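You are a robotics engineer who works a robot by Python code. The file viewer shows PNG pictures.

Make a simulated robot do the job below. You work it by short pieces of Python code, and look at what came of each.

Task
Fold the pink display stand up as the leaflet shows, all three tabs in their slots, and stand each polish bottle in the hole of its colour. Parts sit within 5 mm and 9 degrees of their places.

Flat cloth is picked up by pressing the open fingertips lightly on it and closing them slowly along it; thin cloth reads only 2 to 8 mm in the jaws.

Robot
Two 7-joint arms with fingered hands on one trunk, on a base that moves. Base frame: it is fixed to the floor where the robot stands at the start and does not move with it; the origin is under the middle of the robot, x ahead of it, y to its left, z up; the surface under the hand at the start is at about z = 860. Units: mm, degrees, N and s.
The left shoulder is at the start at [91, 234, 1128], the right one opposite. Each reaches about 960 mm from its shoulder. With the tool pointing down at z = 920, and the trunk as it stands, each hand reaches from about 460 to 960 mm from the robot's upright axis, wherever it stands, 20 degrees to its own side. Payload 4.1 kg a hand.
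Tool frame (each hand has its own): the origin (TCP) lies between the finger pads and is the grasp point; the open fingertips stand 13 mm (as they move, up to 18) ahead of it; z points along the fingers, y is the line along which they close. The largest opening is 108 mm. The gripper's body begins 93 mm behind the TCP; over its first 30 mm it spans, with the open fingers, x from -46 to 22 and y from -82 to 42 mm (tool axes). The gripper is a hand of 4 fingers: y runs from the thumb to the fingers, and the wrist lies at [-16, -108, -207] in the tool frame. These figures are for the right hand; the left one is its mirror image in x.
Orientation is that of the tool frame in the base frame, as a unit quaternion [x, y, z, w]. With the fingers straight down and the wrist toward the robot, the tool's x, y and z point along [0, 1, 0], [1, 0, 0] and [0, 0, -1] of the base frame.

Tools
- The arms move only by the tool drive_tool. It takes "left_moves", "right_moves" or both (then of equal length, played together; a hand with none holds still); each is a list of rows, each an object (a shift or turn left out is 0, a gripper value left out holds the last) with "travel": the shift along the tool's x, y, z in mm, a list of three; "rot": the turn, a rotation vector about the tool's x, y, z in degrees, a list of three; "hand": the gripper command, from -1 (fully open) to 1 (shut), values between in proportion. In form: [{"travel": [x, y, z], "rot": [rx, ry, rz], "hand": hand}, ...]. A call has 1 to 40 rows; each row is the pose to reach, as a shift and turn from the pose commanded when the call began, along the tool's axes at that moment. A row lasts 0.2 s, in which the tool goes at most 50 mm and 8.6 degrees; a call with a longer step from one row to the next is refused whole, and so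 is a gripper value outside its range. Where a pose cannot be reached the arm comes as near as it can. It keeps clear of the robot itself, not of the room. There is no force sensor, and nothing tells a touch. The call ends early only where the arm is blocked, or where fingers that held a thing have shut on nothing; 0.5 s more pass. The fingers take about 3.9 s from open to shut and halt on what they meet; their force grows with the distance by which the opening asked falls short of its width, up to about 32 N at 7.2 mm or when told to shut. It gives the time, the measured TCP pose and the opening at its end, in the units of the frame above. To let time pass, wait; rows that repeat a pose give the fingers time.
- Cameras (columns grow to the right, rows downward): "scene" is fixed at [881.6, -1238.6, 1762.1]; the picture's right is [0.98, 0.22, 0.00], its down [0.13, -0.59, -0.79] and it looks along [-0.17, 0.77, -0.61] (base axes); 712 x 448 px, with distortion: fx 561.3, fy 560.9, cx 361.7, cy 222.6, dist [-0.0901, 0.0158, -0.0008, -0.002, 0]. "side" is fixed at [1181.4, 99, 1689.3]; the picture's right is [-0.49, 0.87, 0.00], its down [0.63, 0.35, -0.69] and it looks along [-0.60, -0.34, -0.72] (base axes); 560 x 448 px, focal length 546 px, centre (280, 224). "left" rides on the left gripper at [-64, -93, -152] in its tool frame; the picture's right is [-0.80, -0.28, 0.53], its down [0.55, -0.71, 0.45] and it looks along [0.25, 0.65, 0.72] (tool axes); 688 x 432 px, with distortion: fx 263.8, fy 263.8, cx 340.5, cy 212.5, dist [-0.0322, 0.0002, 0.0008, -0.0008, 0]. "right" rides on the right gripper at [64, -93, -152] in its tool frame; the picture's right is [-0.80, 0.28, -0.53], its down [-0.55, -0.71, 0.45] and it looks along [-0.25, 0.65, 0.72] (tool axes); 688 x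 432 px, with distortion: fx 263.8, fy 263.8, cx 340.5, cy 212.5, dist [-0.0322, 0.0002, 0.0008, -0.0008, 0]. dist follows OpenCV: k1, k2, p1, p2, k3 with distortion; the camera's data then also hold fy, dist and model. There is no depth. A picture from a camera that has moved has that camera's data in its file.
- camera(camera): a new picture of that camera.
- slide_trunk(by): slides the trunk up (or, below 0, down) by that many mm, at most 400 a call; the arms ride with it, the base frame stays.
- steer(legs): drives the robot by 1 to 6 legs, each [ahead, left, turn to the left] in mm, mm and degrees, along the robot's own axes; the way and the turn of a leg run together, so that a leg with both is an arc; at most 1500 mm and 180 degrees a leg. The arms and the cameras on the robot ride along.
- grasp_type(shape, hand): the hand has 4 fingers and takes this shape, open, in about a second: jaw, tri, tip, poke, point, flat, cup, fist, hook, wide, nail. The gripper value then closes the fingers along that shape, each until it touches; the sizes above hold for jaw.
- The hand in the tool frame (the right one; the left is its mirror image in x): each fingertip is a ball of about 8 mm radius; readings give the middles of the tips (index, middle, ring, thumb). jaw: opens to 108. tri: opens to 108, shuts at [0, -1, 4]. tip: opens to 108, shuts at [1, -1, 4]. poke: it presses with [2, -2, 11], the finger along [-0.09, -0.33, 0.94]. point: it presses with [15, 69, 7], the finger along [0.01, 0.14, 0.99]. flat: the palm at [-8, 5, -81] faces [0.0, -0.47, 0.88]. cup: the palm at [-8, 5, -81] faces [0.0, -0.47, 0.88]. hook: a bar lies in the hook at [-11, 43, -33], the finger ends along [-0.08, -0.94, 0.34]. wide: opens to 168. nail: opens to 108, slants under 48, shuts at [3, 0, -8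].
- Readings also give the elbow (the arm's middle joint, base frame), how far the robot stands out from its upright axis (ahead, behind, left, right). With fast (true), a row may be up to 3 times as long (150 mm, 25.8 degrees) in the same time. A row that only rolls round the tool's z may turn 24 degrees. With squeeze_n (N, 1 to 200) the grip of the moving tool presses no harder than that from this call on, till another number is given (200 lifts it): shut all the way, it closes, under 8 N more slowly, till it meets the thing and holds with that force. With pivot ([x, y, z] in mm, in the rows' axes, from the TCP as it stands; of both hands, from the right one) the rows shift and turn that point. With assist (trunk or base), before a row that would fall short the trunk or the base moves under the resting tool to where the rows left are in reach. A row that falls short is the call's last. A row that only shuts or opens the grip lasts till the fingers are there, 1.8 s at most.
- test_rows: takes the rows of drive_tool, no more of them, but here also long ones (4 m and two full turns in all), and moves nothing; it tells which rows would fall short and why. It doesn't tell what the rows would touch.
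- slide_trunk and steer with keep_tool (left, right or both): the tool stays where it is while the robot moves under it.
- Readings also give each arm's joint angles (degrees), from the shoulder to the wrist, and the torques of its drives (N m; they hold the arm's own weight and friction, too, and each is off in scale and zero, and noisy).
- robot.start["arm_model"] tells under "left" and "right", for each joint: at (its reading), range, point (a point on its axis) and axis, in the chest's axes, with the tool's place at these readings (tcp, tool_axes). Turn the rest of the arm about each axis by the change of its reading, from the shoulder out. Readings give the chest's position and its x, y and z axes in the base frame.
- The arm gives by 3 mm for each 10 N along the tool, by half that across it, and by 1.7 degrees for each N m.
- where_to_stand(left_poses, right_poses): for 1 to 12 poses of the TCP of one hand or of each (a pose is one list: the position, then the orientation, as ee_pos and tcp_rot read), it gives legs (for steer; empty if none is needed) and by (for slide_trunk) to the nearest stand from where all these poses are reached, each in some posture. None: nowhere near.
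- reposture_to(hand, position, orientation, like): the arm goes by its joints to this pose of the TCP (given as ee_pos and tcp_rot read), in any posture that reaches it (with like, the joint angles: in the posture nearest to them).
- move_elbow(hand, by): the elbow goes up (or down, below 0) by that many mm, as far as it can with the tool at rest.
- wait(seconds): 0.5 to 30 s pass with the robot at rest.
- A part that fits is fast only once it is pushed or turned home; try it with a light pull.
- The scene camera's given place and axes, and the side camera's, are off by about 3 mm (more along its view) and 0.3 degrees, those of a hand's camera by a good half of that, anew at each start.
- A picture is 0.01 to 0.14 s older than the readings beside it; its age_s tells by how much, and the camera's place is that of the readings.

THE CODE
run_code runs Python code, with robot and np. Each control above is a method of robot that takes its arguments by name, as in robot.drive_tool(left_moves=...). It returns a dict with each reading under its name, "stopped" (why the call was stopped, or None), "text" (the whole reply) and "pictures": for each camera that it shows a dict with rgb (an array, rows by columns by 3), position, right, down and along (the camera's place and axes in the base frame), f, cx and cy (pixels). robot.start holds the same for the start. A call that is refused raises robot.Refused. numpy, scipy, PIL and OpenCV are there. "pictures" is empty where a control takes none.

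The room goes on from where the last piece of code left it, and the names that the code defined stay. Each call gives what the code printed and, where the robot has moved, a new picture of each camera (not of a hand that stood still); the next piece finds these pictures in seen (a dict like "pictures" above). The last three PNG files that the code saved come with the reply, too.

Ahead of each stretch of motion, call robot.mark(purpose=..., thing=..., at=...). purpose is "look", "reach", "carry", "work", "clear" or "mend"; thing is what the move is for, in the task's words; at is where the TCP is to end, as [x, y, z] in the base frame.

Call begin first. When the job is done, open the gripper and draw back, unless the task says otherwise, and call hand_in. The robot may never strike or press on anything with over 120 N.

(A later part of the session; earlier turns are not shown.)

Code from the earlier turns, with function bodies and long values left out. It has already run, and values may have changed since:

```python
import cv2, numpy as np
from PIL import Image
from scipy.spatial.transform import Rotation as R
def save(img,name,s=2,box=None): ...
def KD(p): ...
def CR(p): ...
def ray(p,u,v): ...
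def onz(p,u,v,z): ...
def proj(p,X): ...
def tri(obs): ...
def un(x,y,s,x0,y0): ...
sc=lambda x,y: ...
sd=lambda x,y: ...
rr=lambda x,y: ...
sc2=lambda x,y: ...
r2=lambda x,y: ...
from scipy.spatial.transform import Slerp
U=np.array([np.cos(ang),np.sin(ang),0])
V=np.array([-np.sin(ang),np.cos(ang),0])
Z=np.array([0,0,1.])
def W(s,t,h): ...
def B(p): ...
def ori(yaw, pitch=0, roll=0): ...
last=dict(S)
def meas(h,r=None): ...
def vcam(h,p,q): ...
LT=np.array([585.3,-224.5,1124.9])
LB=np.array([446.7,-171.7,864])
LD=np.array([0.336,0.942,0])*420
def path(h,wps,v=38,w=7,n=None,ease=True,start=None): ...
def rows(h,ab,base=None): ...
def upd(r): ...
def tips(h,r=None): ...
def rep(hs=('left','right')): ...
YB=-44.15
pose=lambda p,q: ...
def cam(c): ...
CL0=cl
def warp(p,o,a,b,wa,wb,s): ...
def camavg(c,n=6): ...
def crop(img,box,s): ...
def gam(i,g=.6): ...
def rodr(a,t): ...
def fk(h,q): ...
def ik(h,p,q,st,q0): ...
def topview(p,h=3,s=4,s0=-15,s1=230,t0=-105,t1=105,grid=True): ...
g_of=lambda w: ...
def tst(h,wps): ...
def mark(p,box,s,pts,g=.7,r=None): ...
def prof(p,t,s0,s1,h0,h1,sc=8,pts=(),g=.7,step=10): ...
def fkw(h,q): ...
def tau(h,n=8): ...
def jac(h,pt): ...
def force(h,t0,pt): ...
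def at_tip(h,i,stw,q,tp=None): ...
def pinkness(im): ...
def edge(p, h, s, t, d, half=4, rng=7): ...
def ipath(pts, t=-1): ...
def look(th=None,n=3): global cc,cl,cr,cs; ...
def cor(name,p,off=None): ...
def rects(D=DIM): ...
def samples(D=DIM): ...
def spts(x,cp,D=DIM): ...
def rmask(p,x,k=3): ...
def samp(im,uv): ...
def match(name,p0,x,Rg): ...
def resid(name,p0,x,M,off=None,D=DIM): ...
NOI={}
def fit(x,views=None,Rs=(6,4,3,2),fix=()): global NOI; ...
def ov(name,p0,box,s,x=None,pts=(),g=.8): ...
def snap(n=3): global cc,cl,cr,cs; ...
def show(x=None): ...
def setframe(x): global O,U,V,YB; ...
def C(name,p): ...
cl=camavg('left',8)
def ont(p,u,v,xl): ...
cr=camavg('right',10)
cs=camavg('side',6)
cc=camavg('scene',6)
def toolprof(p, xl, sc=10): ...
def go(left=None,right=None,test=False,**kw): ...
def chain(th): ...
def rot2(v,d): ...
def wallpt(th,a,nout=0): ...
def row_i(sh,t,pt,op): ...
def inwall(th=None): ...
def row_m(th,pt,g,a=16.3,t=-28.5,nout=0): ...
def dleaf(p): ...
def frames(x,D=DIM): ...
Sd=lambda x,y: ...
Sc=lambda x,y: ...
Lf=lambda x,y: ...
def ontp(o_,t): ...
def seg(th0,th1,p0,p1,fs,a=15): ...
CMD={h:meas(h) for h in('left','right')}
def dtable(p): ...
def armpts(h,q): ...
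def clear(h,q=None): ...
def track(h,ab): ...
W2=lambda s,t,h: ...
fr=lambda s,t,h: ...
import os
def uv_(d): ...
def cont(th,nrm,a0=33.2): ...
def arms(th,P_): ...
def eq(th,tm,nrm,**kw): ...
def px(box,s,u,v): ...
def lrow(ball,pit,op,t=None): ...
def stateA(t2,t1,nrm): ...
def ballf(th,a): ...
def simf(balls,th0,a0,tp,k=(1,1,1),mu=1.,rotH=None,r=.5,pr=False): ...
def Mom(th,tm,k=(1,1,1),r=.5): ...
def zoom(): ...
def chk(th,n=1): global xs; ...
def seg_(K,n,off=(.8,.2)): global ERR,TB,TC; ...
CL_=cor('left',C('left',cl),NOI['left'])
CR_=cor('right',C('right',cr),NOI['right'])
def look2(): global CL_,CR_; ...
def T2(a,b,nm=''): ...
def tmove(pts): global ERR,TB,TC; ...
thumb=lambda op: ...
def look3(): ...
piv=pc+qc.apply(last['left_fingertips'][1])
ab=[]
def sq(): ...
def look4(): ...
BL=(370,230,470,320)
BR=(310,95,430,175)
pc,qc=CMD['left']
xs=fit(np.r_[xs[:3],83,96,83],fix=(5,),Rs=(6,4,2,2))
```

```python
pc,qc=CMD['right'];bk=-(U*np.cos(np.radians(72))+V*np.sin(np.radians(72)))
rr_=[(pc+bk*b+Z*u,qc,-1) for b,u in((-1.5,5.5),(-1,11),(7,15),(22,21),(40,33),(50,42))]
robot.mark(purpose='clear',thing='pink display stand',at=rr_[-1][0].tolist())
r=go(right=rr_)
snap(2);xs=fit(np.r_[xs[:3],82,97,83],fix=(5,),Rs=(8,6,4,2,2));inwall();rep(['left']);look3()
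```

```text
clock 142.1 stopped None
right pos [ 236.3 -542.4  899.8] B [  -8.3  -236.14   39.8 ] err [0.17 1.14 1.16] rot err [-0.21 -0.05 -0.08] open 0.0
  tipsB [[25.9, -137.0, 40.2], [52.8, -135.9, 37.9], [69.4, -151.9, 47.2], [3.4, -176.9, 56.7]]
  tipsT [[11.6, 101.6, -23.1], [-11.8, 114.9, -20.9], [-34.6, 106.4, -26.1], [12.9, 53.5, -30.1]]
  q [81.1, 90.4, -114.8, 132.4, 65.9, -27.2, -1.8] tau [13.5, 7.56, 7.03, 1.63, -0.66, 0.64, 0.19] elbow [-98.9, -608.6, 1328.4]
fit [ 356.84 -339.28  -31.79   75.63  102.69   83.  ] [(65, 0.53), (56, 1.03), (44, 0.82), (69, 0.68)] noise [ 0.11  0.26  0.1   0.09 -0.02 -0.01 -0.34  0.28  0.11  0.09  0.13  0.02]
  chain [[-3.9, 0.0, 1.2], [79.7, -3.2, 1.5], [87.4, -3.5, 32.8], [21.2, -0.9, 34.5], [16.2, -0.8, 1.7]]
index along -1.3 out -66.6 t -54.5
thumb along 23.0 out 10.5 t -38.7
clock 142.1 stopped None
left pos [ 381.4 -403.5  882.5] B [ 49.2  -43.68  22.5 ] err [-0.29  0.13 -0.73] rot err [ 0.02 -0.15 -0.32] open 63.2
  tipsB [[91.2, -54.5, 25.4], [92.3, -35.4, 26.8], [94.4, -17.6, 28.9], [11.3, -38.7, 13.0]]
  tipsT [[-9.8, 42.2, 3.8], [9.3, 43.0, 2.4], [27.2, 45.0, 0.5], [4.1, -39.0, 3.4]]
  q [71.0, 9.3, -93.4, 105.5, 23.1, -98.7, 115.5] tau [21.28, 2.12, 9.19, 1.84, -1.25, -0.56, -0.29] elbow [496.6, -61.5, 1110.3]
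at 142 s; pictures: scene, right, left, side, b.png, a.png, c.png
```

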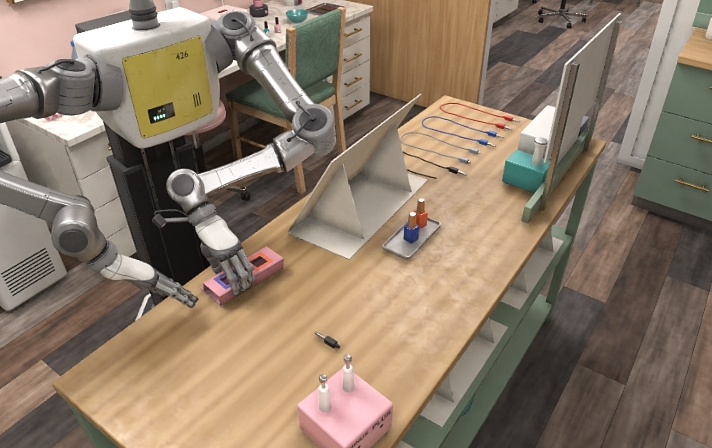

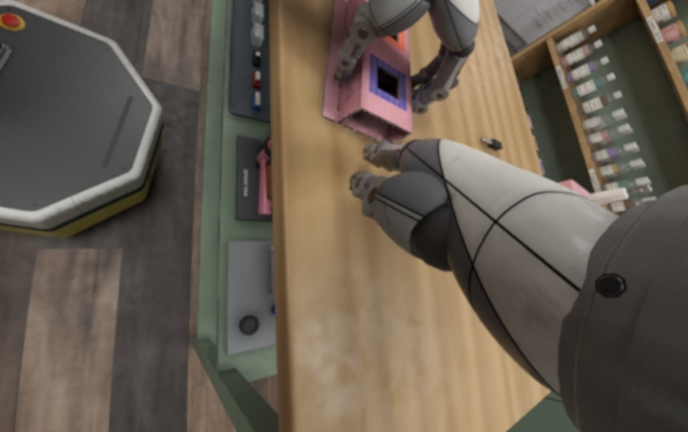

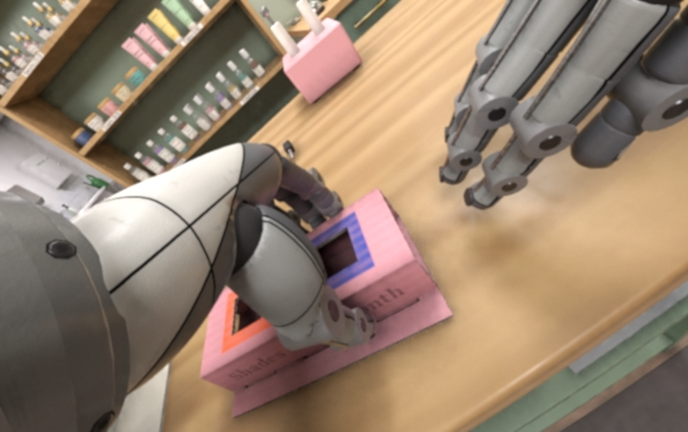

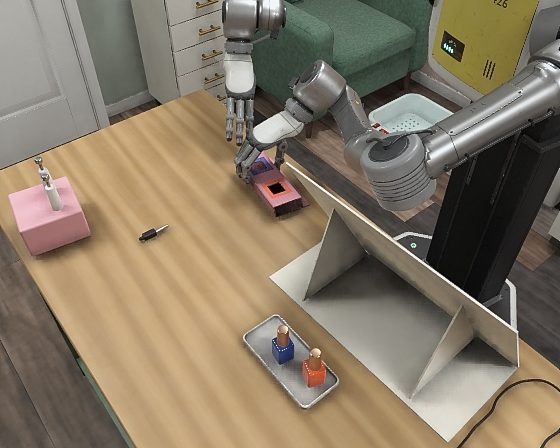

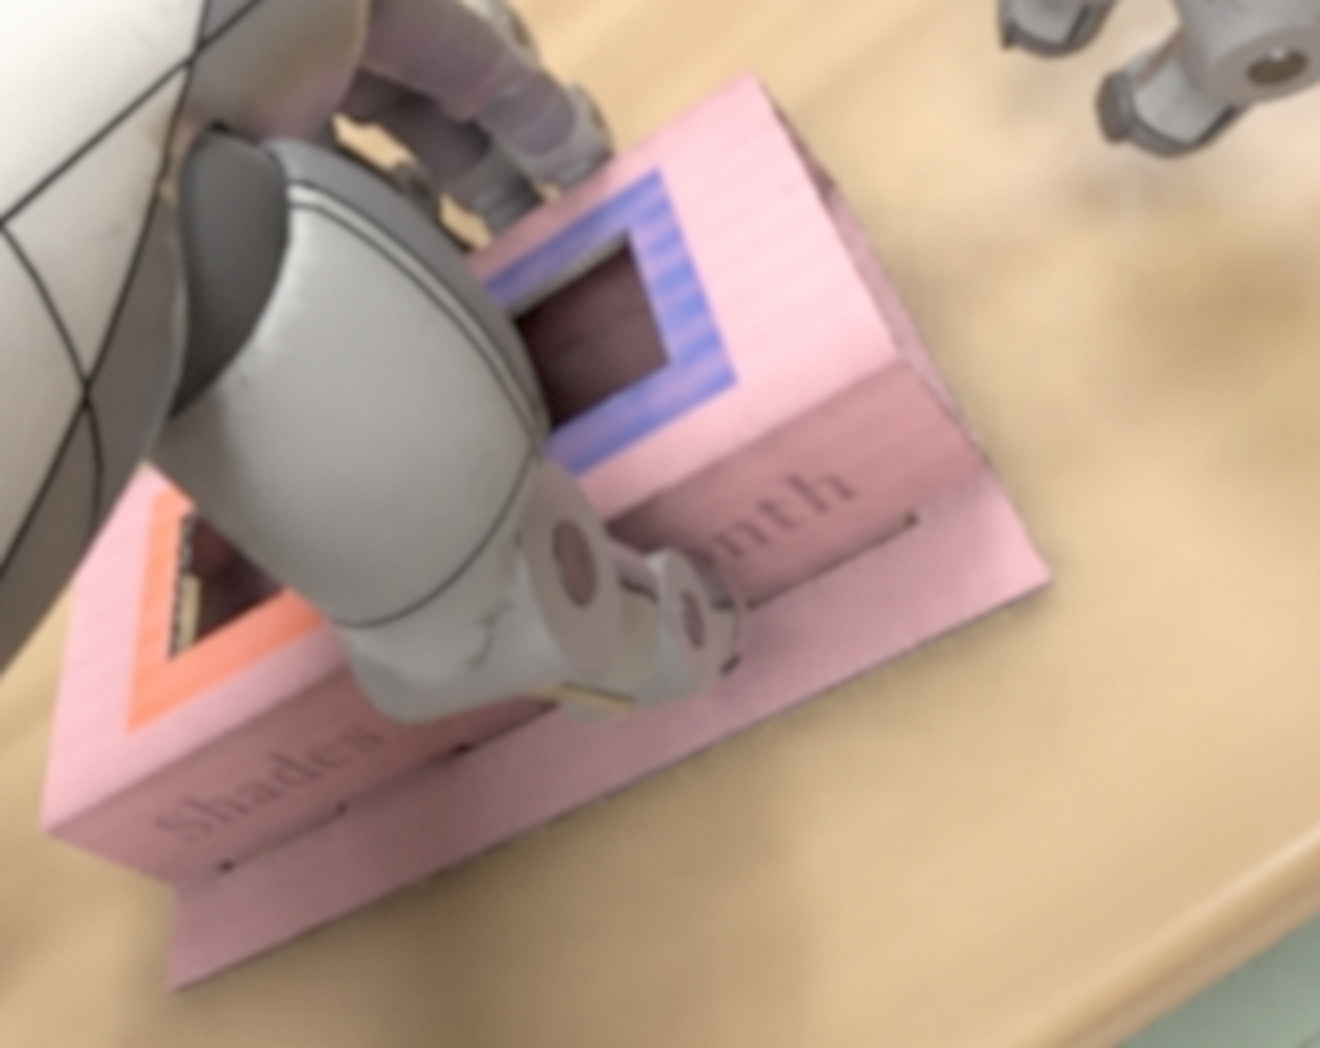

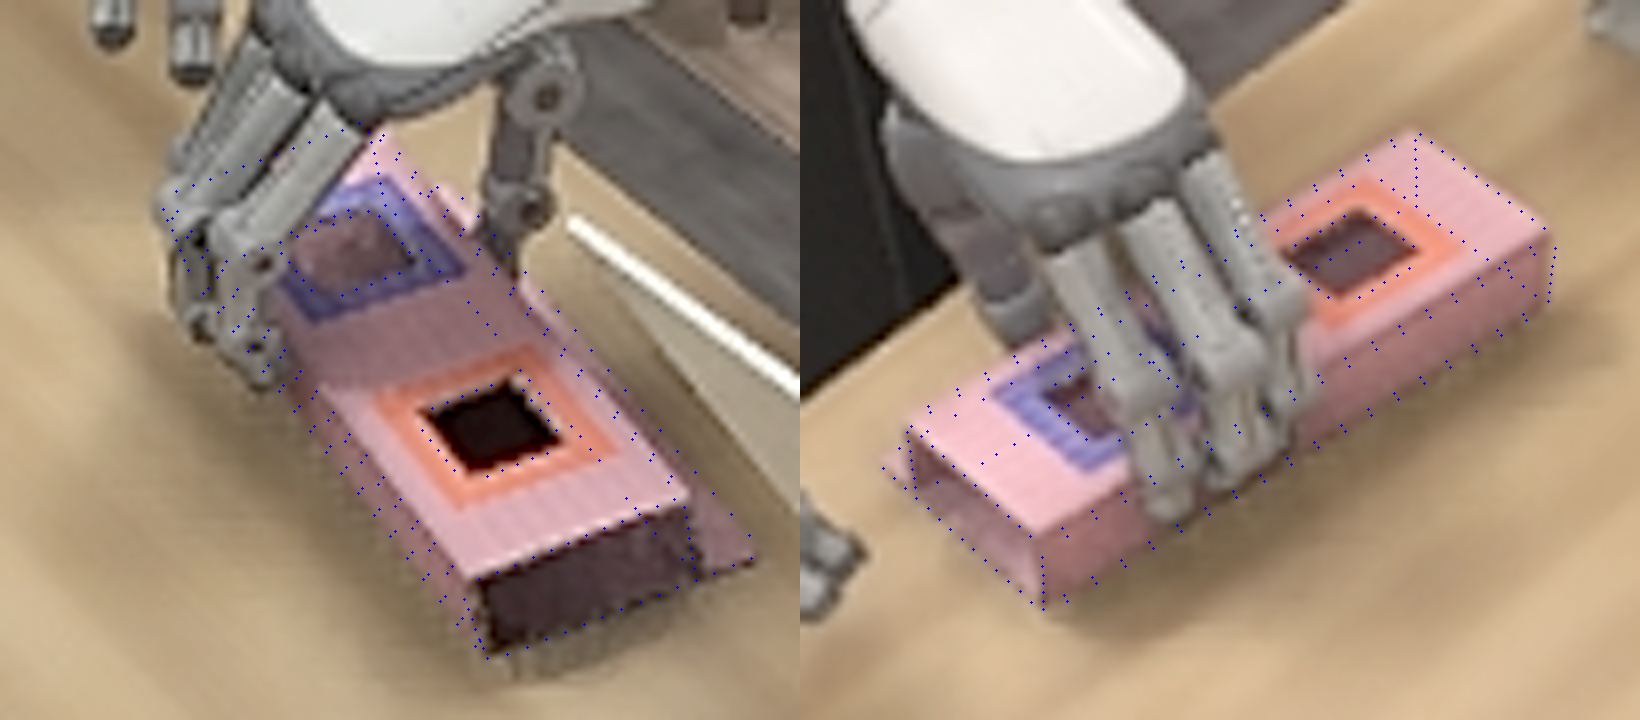

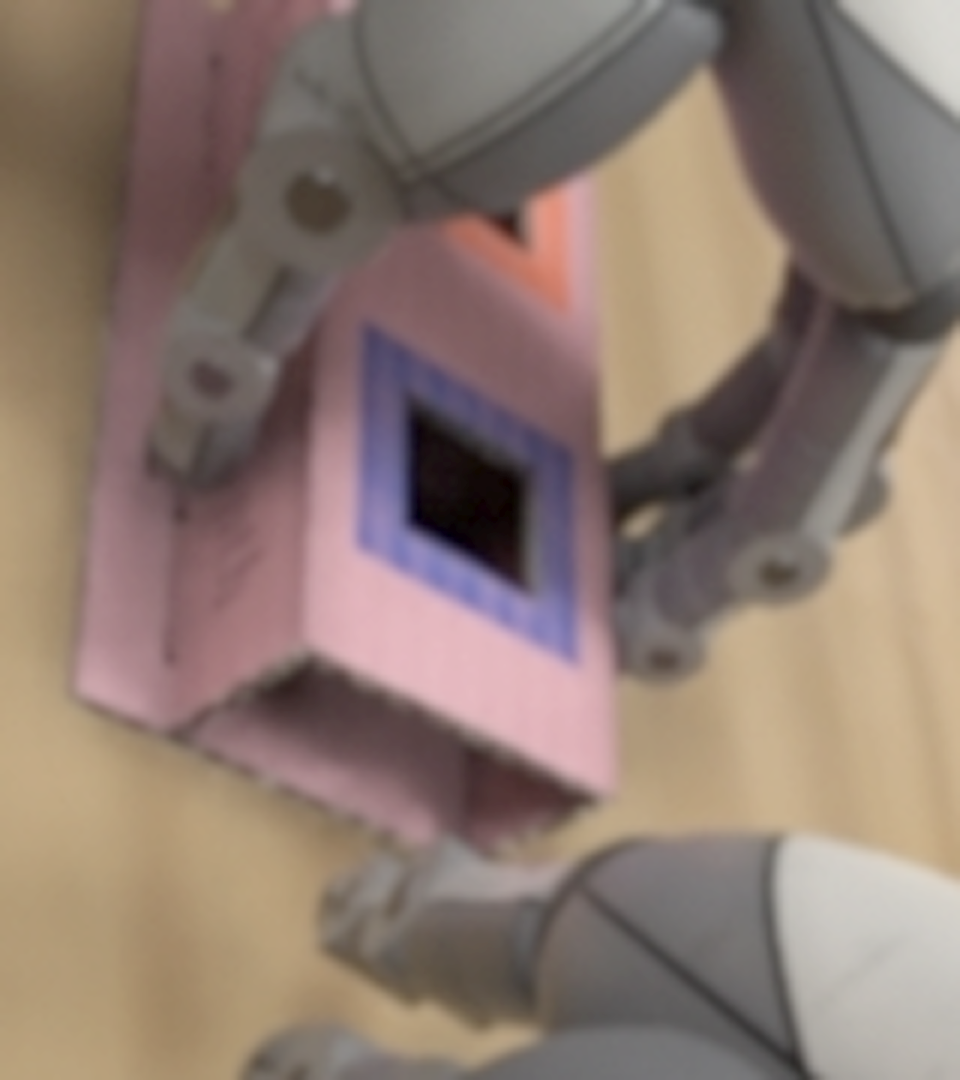

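```python
pc,qc=CMD['left'];piv=pc+qc.apply(last['left_fingertips'][3])
ab=[]
for dp,w,dh in((-.8,63,0),(-1.5,68,0),(-1.5,73,.5),(-1.5,78,1),(-1.5,83,1.5),(-1.5,88,2)):
    q=qc*R.from_euler('x',-dp,degrees=True);ab.append((piv-q.apply(last['left_fingertips'][3])+Z*dh,q,g_of(w)))
robot.mark(purpose='clear',thing='pink display stand',at=ab[-1][0].tolist())
r=go(left=ab)
snap(2);xs=fit(np.r_[xs[:3],82,97,83],fix=(5,),Rs=(8,6,4,2,2));inwall();look3()
```

```text
clock 144.0 stopped None
left pos [ 380.2 -401.7  882.7] B [ 47.27 -42.71  22.7 ] err [-2.46  1.1  -1.53] rot err [-0.05  0.11 -0.24] open 89.5
  tipsB [[98.4, -51.1, 25.2], [98.5, -35.5, 25.5], [99.7, -15.8, 29.3], [-3.2, -35.2, 12.5]]
  tipsT [[-7.1, 51.2, 4.3], [8.5, 51.0, 3.9], [28.2, 52.1, 0.3], [6.2, -51.5, 3.5]]
  q [70.9, 9.4, -92.5, 105.3, 24.4, -98.3, 114.7] tau [22.7, 1.83, 9.89, 1.0, -1.73, -0.39, -0.14] elbow [493.3, -64.4, 1109.6]
fit [ 357.03 -338.91  -32.14   77.52  102.88   83.  ] [(64, 0.46), (61, 0.71), (42, 0.66), (64, 0.66)] noise [-0.19 -1.15 -0.78 -0.06  0.09 -0.04 -0.08  0.21 -0.09  0.04  0.01 -0.02]
  chain [[-3.9, 0.4, 1.2], [79.7, -3.3, 1.5], [86.3, -3.5, 33.1], [20.1, -0.6, 32.4], [16.3, -0.5, -0.6]]
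index along -1.7 out -74.6 t -51.1
thumb along 22.6 out 24.8 t -35.2
at 144 s; pictures: scene, left, side, b.png, a.png, c.png
```

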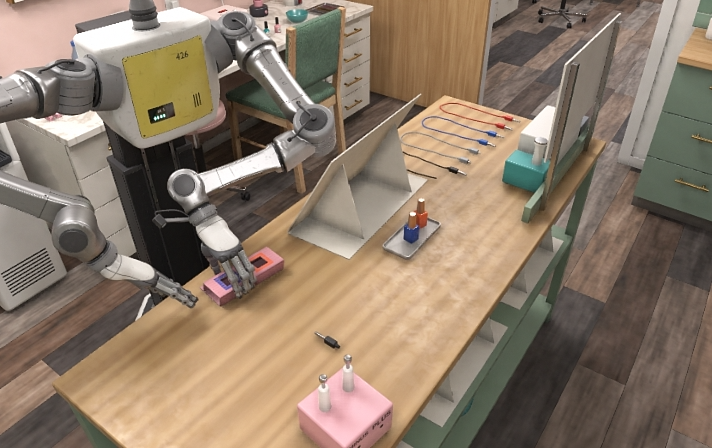

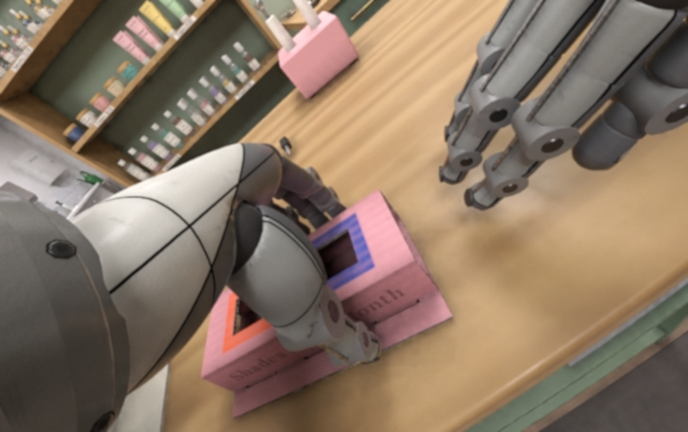

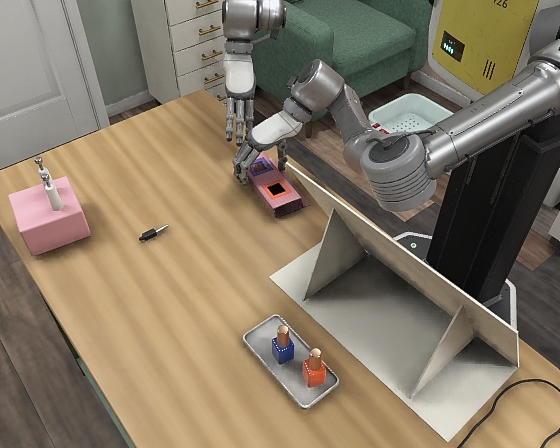

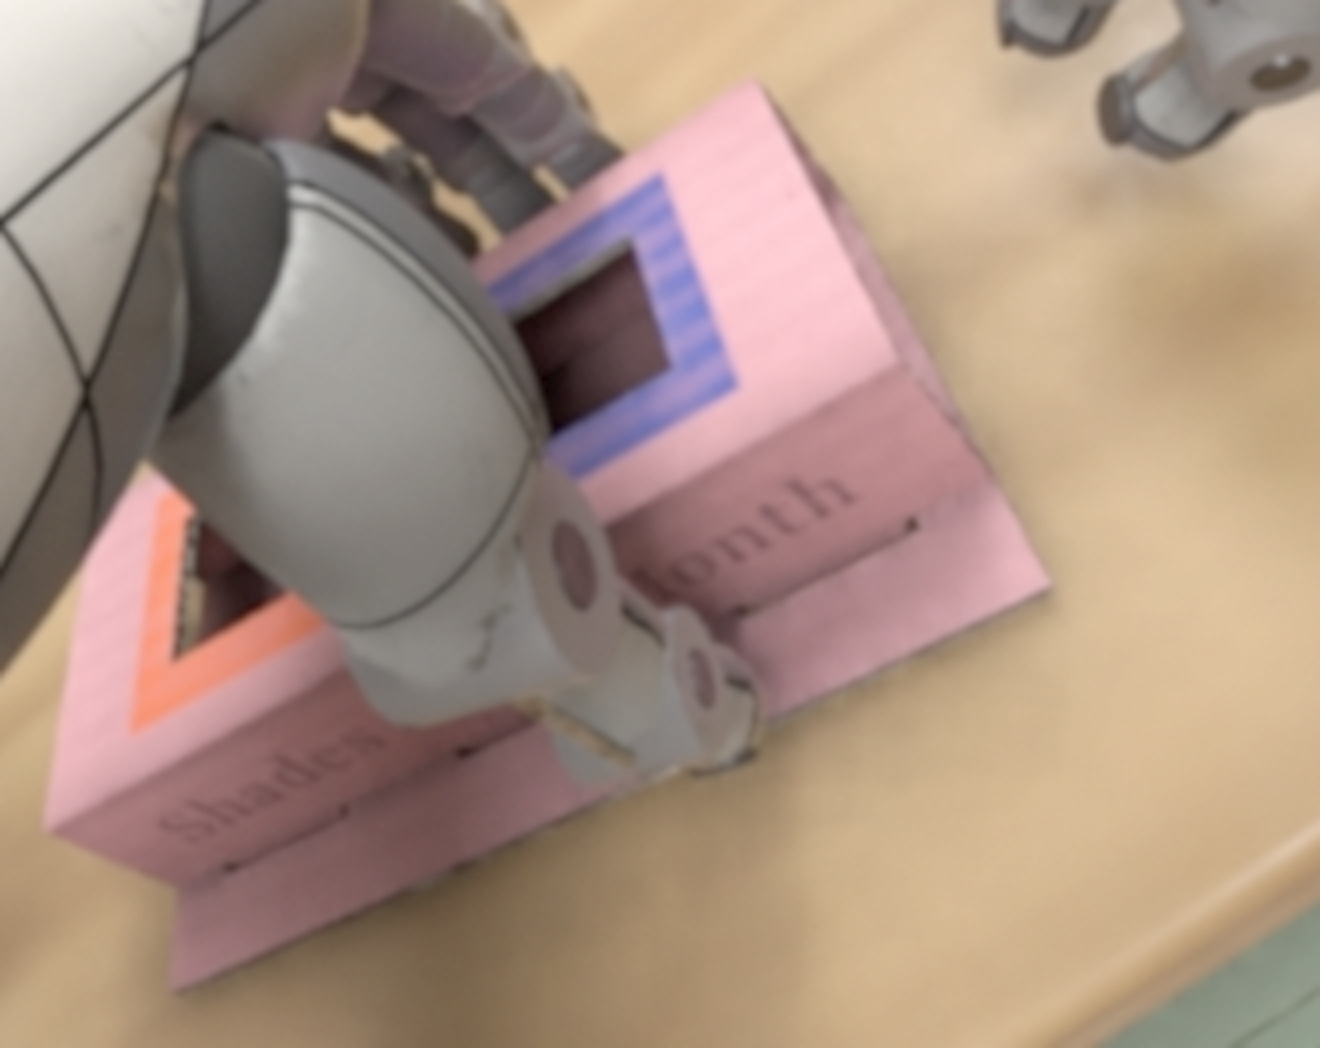

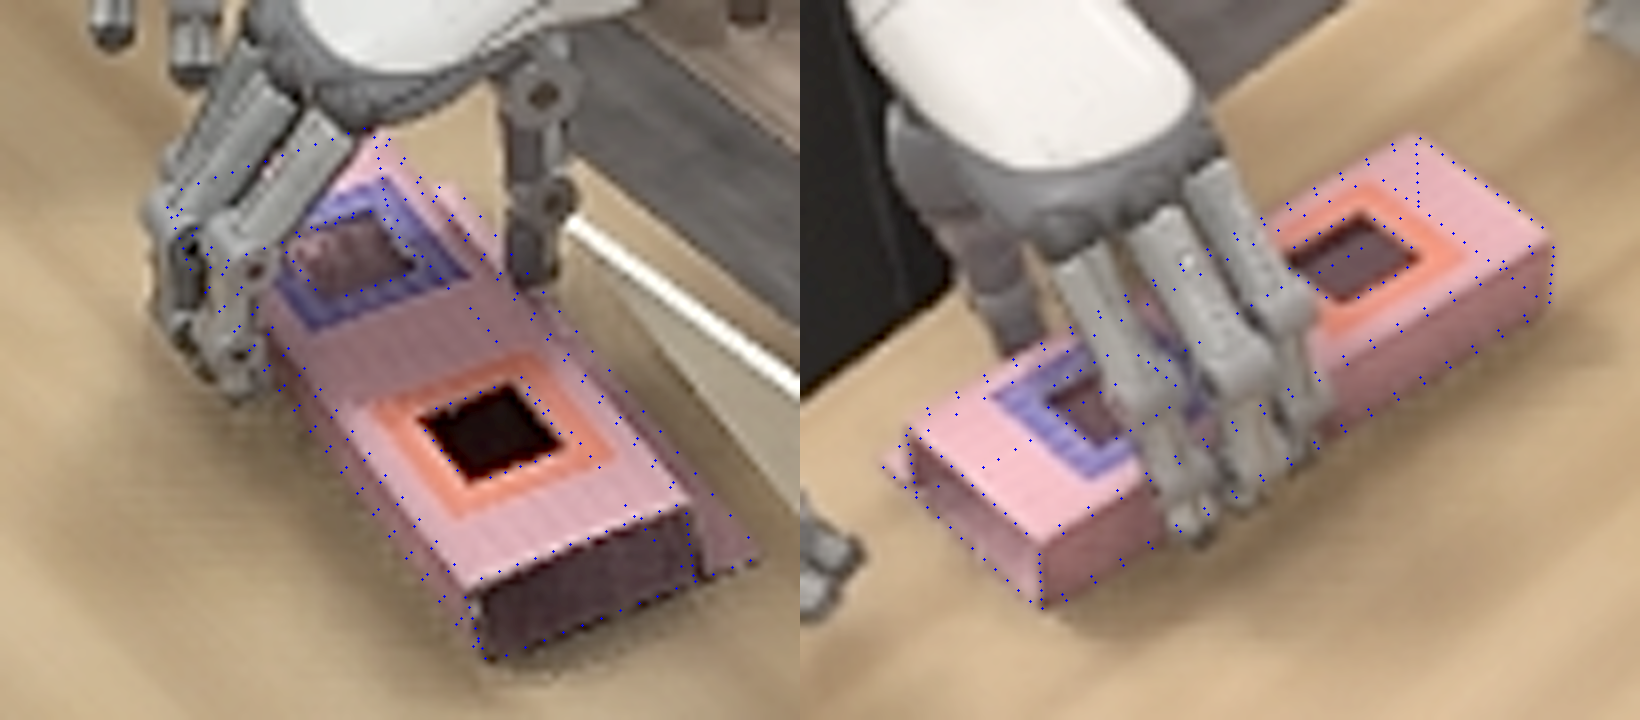

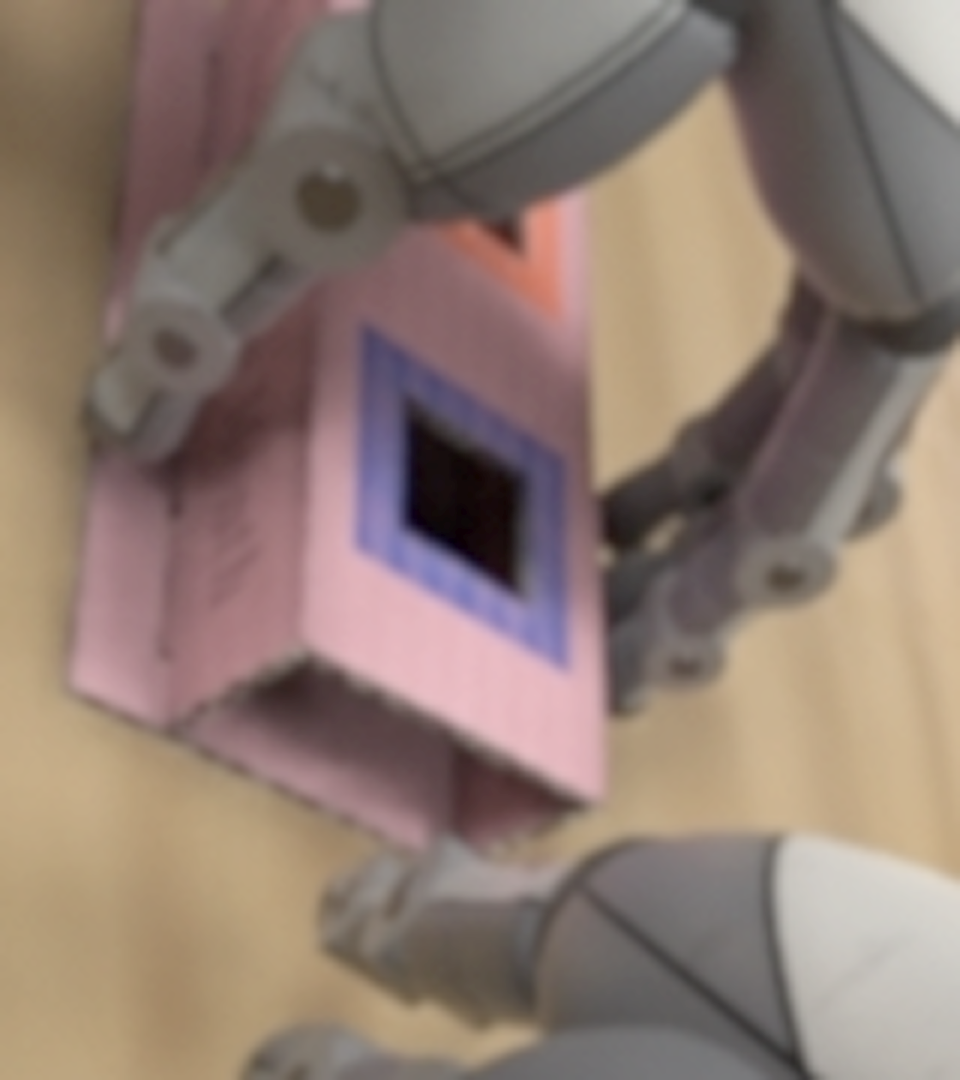

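```python
snap(8);xs=fit(np.r_[xs[:3],78,102,80],fix=(5,),Rs=(3,2,2));setframe(xs)
def endview(p,t,sc=9,g=.7):
    im=gam(warp(p,W(-8,t,44),U,-Z,110,52,sc),g).copy()
    for s in range(0,101,10):
        for h in range(0,41,10): cv2.circle(im,(int((s+8)*sc),int((44-h)*sc)),2,(0,0,255),-1)
    return im
def ends():
    global CL_,CR_
    CL_=cor('left',C('left',cl),NOI['left']);CR_=cor('right',C('right',cr),NOI['right'])
    Image.fromarray(np.vstack([endview(CR_,-90),endview(C('scene',cc),-90),endview(C('side',cs),90,g=.5)])).save('a.png')
ends()
```

```text
fit [ 356.96 -338.84  -32.15   76.14  104.04   80.  ] [(66, 0.54), (58, 0.63), (42, 0.74), (66, 0.6)] noise [-0.22 -1.15 -0.89 -0.05  0.1  -0.02 -0.09  0.29 -0.21  0.03  0.   -0.02]
  chain [[-4.0, 0.5, 1.2], [79.6, -3.2, 1.5], [87.0, -3.6, 32.9], [20.7, -0.6, 32.5], [15.1, -0.4, -0.2]]
at 144 s; pictures: a.png
```

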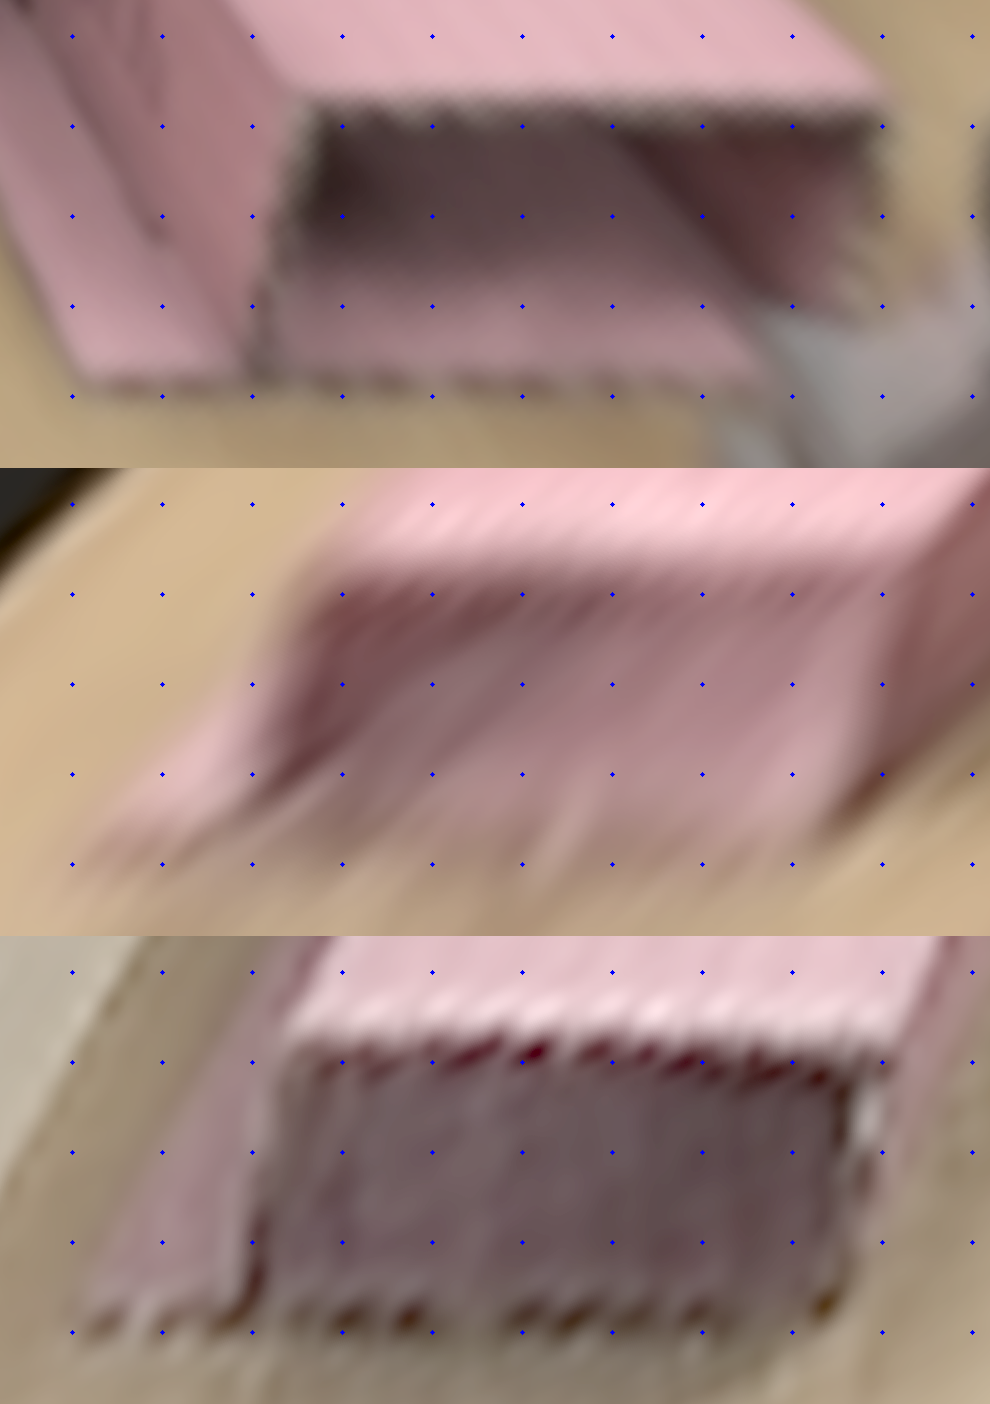

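```python
print(sorted(os.listdir('pics'))[:40])
up=(LT-LB)/np.linalg.norm(LT-LB);LDn=LD/np.linalg.norm(LD)
Image.fromarray(gam(warp(CL0,LT+LDn*430+up*10,-LDn,-up,440,320,3.5),.9)).save('a.png')
p=robot.start['pictures'];print(p.keys())
Image.fromarray(np.clip(CL0['rgb'],0,255).astype(np.uint8)).save('b.png')
```

```text
['000_left.json', '000_left.png', '000_right.json', '000_right.png', '000_scene.json', '000_scene.png', '000_side.json', '000_side.png', '001_left.json', '001_left.png', '001_right.json', '001_right.png', '001_scene.json', '001_scene.png', '001_side.json', '001_side.png', '004_left.json', '004_left.png', '004_right.json', '004_right.png', '004_scene.json', '004_scene.png', '004_side.json', '004_side.png', '006_left.json', '006_left.png', '007_left.json', '007_left.png', '007_right.json', '007_right.png', '007_scene.json', '007_scene.png', '007_side.json', '007_side.png', '008_left.json', '008_left.png', '009_left.json', '009_left.png', '010_left.json', '010_left.png']
dict_keys(['scene', 'right', 'left', 'side'])
at 144 s; pictures: a.png, b.png
```

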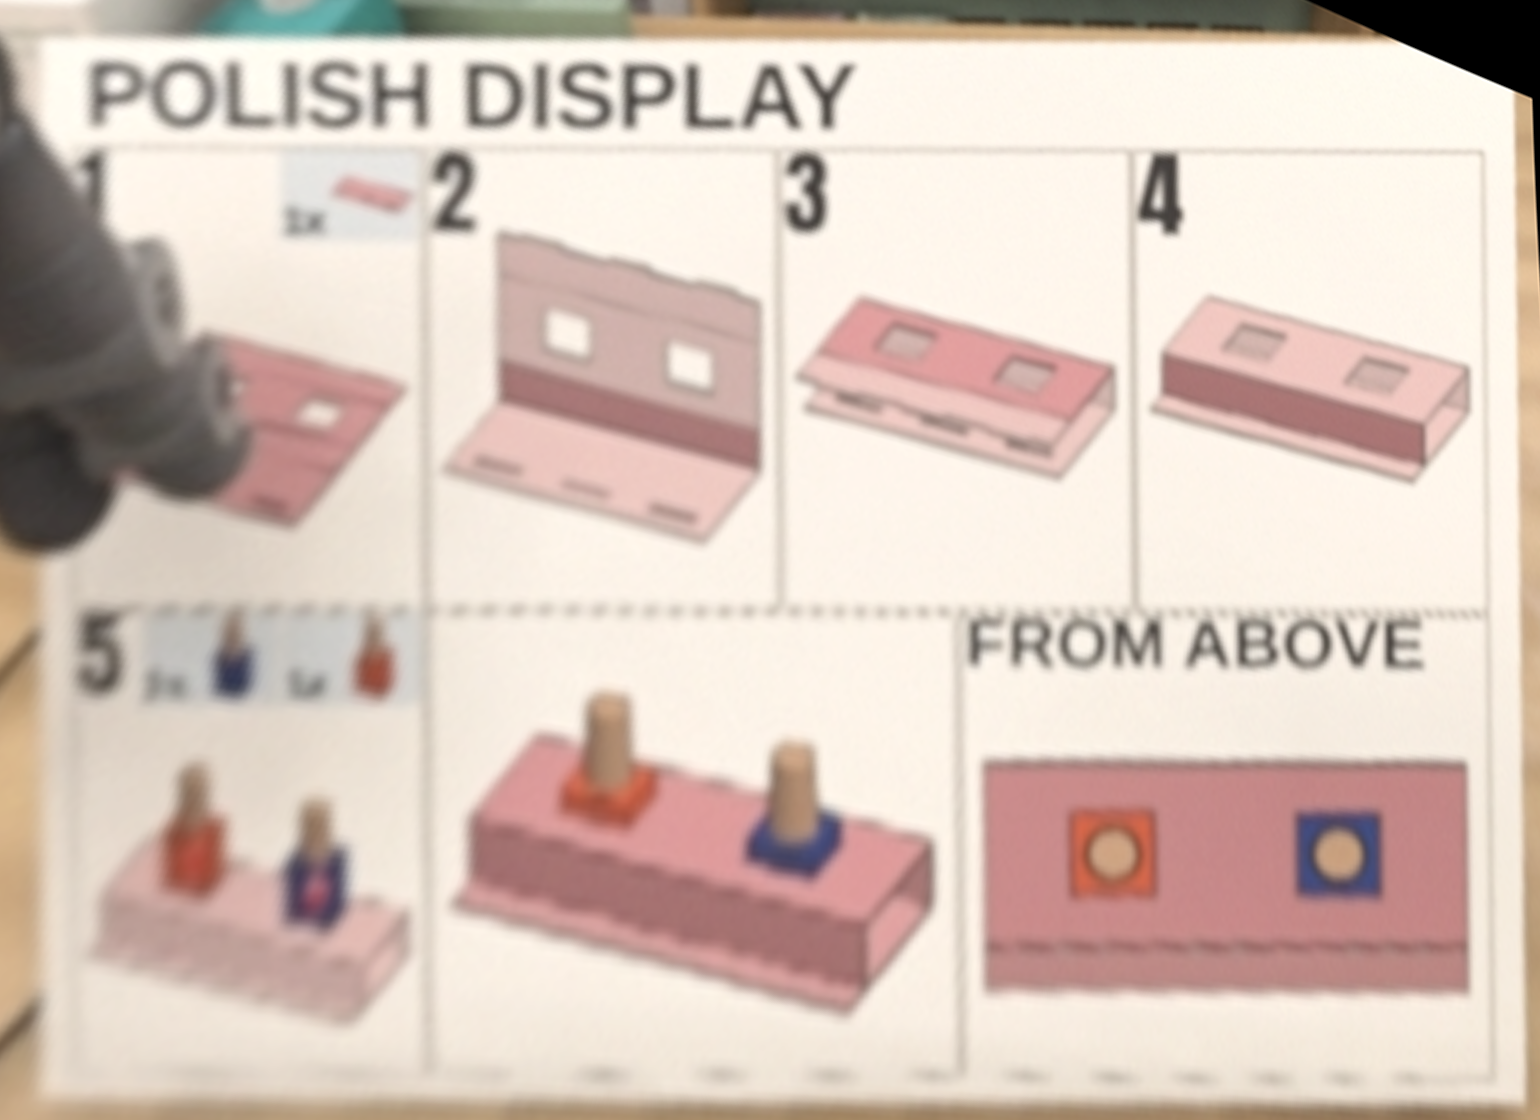

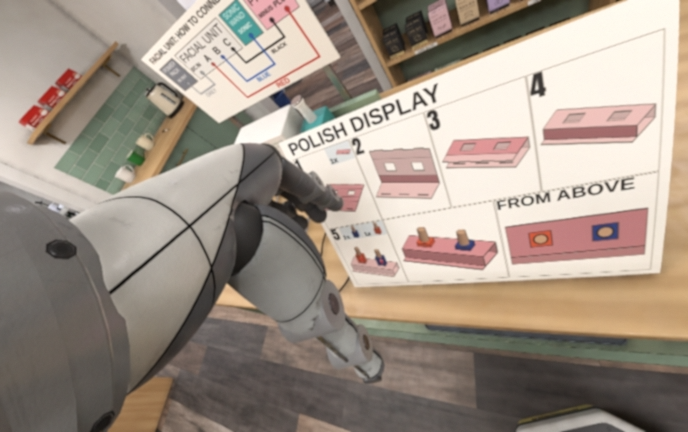

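```python
pc,qc=CMD['right'];MT=np.array(last['right_fingertips'][1]);qP=R.from_euler('z',-6,degrees=True)*qc
def rpin(s,t,h): return (at_tip('right',1,(s,t,h),qP,MT),qP,-1)
rr_=path('right',[rpin(22,-112,30),rpin(7,-86,18),rpin(7,-84.5,9),rpin(7,-84.5,-6)],v=14,n=9)
for p,q,g in rr_: print(B(p+q.apply(np.array(last['right_fingertips']))).round().tolist())
qU=ori(YB,2);pU=W(55.5,-42,25.5)
ll=[(CMD['left'][0]+(pU-CMD['left'][0])*min(1,u*1.8),Slerp([0,1],R.concatenate([CMD['left'][1],qU]))(min(1,u*1.8)),g_of(88-16*u)) for u in np.arange(1,10)/9]
r=go(left=ll,right=rr_,test=True);print(r['text']);track('right',rr_[::2])
```

```text
[[29.0, -135.0, 39.0], [56.0, -133.0, 36.0], [73.0, -149.0, 46.0], [8.0, -176.0, 55.0]]
[[17.0, -131.0, 38.0], [44.0, -129.0, 35.0], [60.0, -145.0, 45.0], [-5.0, -171.0, 54.0]]
[[6.0, -124.0, 36.0], [32.0, -124.0, 33.0], [49.0, -140.0, 43.0], [-18.0, -163.0, 52.0]]
[[-3.0, -116.0, 33.0], [24.0, -116.0, 31.0], [40.0, -133.0, 40.0], [-27.0, -154.0, 50.0]]
[[-10.0, -103.0, 30.0], [17.0, -103.0, 28.0], [32.0, -120.0, 37.0], [-35.0, -141.0, 47.0]]
[[-18.0, -89.0, 24.0], [9.0, -89.0, 22.0], [24.0, -106.0, 31.0], [-43.0, -127.0, 41.0]]
[[-20.0, -84.0, 12.0], [7.0, -85.0, 10.0], [23.0, -101.0, 19.0], [-45.0, -122.0, 29.0]]
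[[-20.0, -84.0, 1.0], [7.0, -84.0, -1.0], [23.0, -101.0, 8.0], [-45.0, -122.0, 18.0]]
[[-20.0, -84.0, -4.0], [7.0, -84.0, -6.0], [23.0, -101.0, 3.0], [-45.0, -122.0, 13.0]]
every row is in reach
every row is in reach
left fingertips at the last pose, as now bent (base frame): [[420.0, -437.0, 883.0], [429.0, -423.0, 883.0], [439.0, -407.0, 887.0], [340.0, -371.0, 880.0]]
right fingertips at the last pose, as now bent (base frame): [[296.0, -398.0, 857.0], [319.0, -413.0, 855.0], [323.0, -436.0, 864.0], [254.0, -417.0, 873.0]]
[  80.   91. -115.  134.   63.  -28.    1.] [-104. -610. 1326.] clear table,leaf (219, 468) cam-leaf 487
[  74.   93. -112.  139.   50.  -30.   13.] [-120. -608. 1318.] clear table,leaf (221, 461) cam-leaf 478
[  69.   92. -110.  142.   39.  -33.   25.] [-118. -611. 1303.] clear table,leaf (221, 443) cam-leaf 459
[  64.   88. -108.  142.   31.  -35.   31.] [-106. -616. 1281.] clear table,leaf (206, 424) cam-leaf 441
[  62.   87. -108.  140.   28.  -34.   33.] [-102. -618. 1270.] clear table,leaf (191, 419) cam-leaf 436
at 144 s; pictures: scene, side
```

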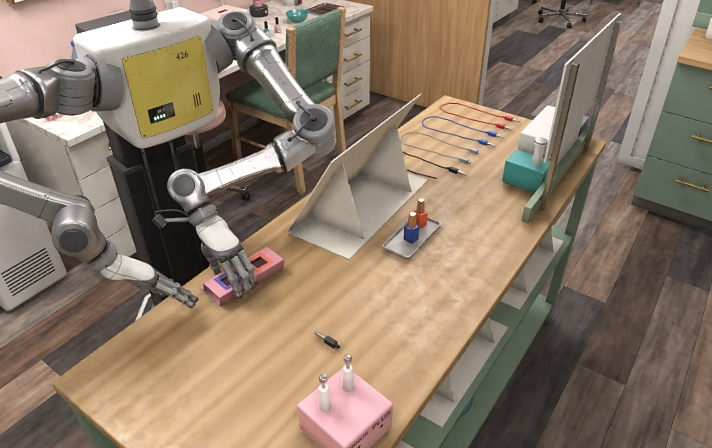

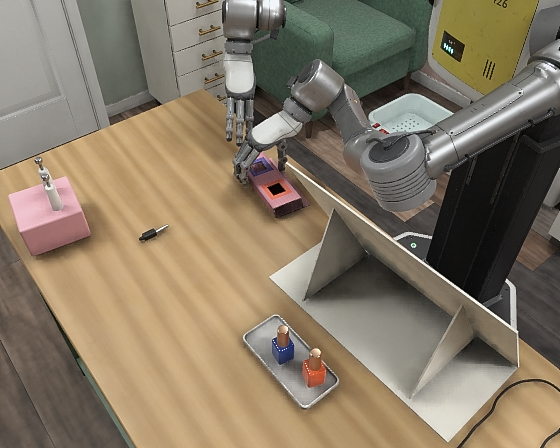

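```python
qP=R.from_rotvec(V*np.radians(4))*qP
rr_=path('right',[rpin(19,-112,30),rpin(6,-86,18),rpin(6.5,-83.5,9),rpin(6.5,-83.5,-7)],v=14,n=10)
ll=[(CMD['left'][0]+(pU-CMD['left'][0])*min(1,u*1.8),Slerp([0,1],R.concatenate([CMD['left'][1],qU]))(min(1,u*1.8)),g_of(88-24*u**1.5)) for u in np.arange(1,11)/10]
robot.mark(purpose='mend',thing='tabs of the pink display stand',at=rr_[-1][0].tolist())
r=go(left=ll,right=rr_,squeeze_n=32)
snap(2);xs=fit(np.r_[xs[:3],77,103,81],fix=(5,),Rs=(4,3,2,2));inwall();look3()
```

```text
clock 146.5 stopped None
left pos [ 380.3 -402.7  884.9] B [ 53.75 -41.65  24.9 ] err [-1.75  0.35 -0.6 ] rot err [ 0.01 -0.18 -0.31] open 62.9
  tipsB [[95.0, -50.3, 22.8], [96.2, -30.7, 22.2], [96.7, -13.3, 25.8], [15.2, -37.7, 20.7]]
  tipsT [[-8.9, 41.1, 3.6], [10.7, 42.4, 4.1], [28.1, 43.1, 0.5], [4.2, -38.6, 2.8]]
  q [71.3, 10.7, -89.7, 105.1, 30.1, -95.3, 111.9] tau [21.77, -0.25, 10.52, 2.21, -1.34, 0.25, -0.07] elbow [505.2, -58.0, 1116.0]
right pos [ 211.8 -458.9  865.3] B [ -59.  -178.9    5.3] err [1.35 0.83 5.34] rot err [-2.76 -0.48  0.23] open 0.0
  tipsB [[-18.9, -82.1, 7.5], [9.2, -79.2, 8.2], [24.0, -99.7, 12.1], [-43.0, -121.1, 23.6]]
  tipsT [[11.6, 101.6, -23.1], [-11.6, 117.5, -25.7], [-34.6, 106.4, -26.1], [12.9, 53.5, -30.1]]
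  q [64.9, 87.3, -108.7, 140.0, 36.0, -31.9, 28.6] tau [8.47, 7.05, 3.11, 1.95, -0.12, -0.31, 0.19] elbow [-99.0, -615.8, 1284.1]
fit [ 357.53 -335.04  -31.28   76.25  103.68   81.  ] [(57, 0.46), (56, 0.77), (41, 0.83), (60, 0.53)] noise [ 0.   -0.57 -0.96 -0.04  0.02 -0.05  0.29 -0.3  -0.33 -0.1  -0.07  0.03]
  chain [[-1.5, 3.5, 1.2], [82.1, 4.8, 1.5], [89.5, 4.9, 32.9], [23.2, 3.9, 32.8], [17.9, 3.8, -0.0]]
index along -1.5 out -70.8 t -50.3
thumb along 13.0 out 7.6 t -37.7
at 146 s; pictures: scene, right, left, side, b.png, a.png, c.png
```

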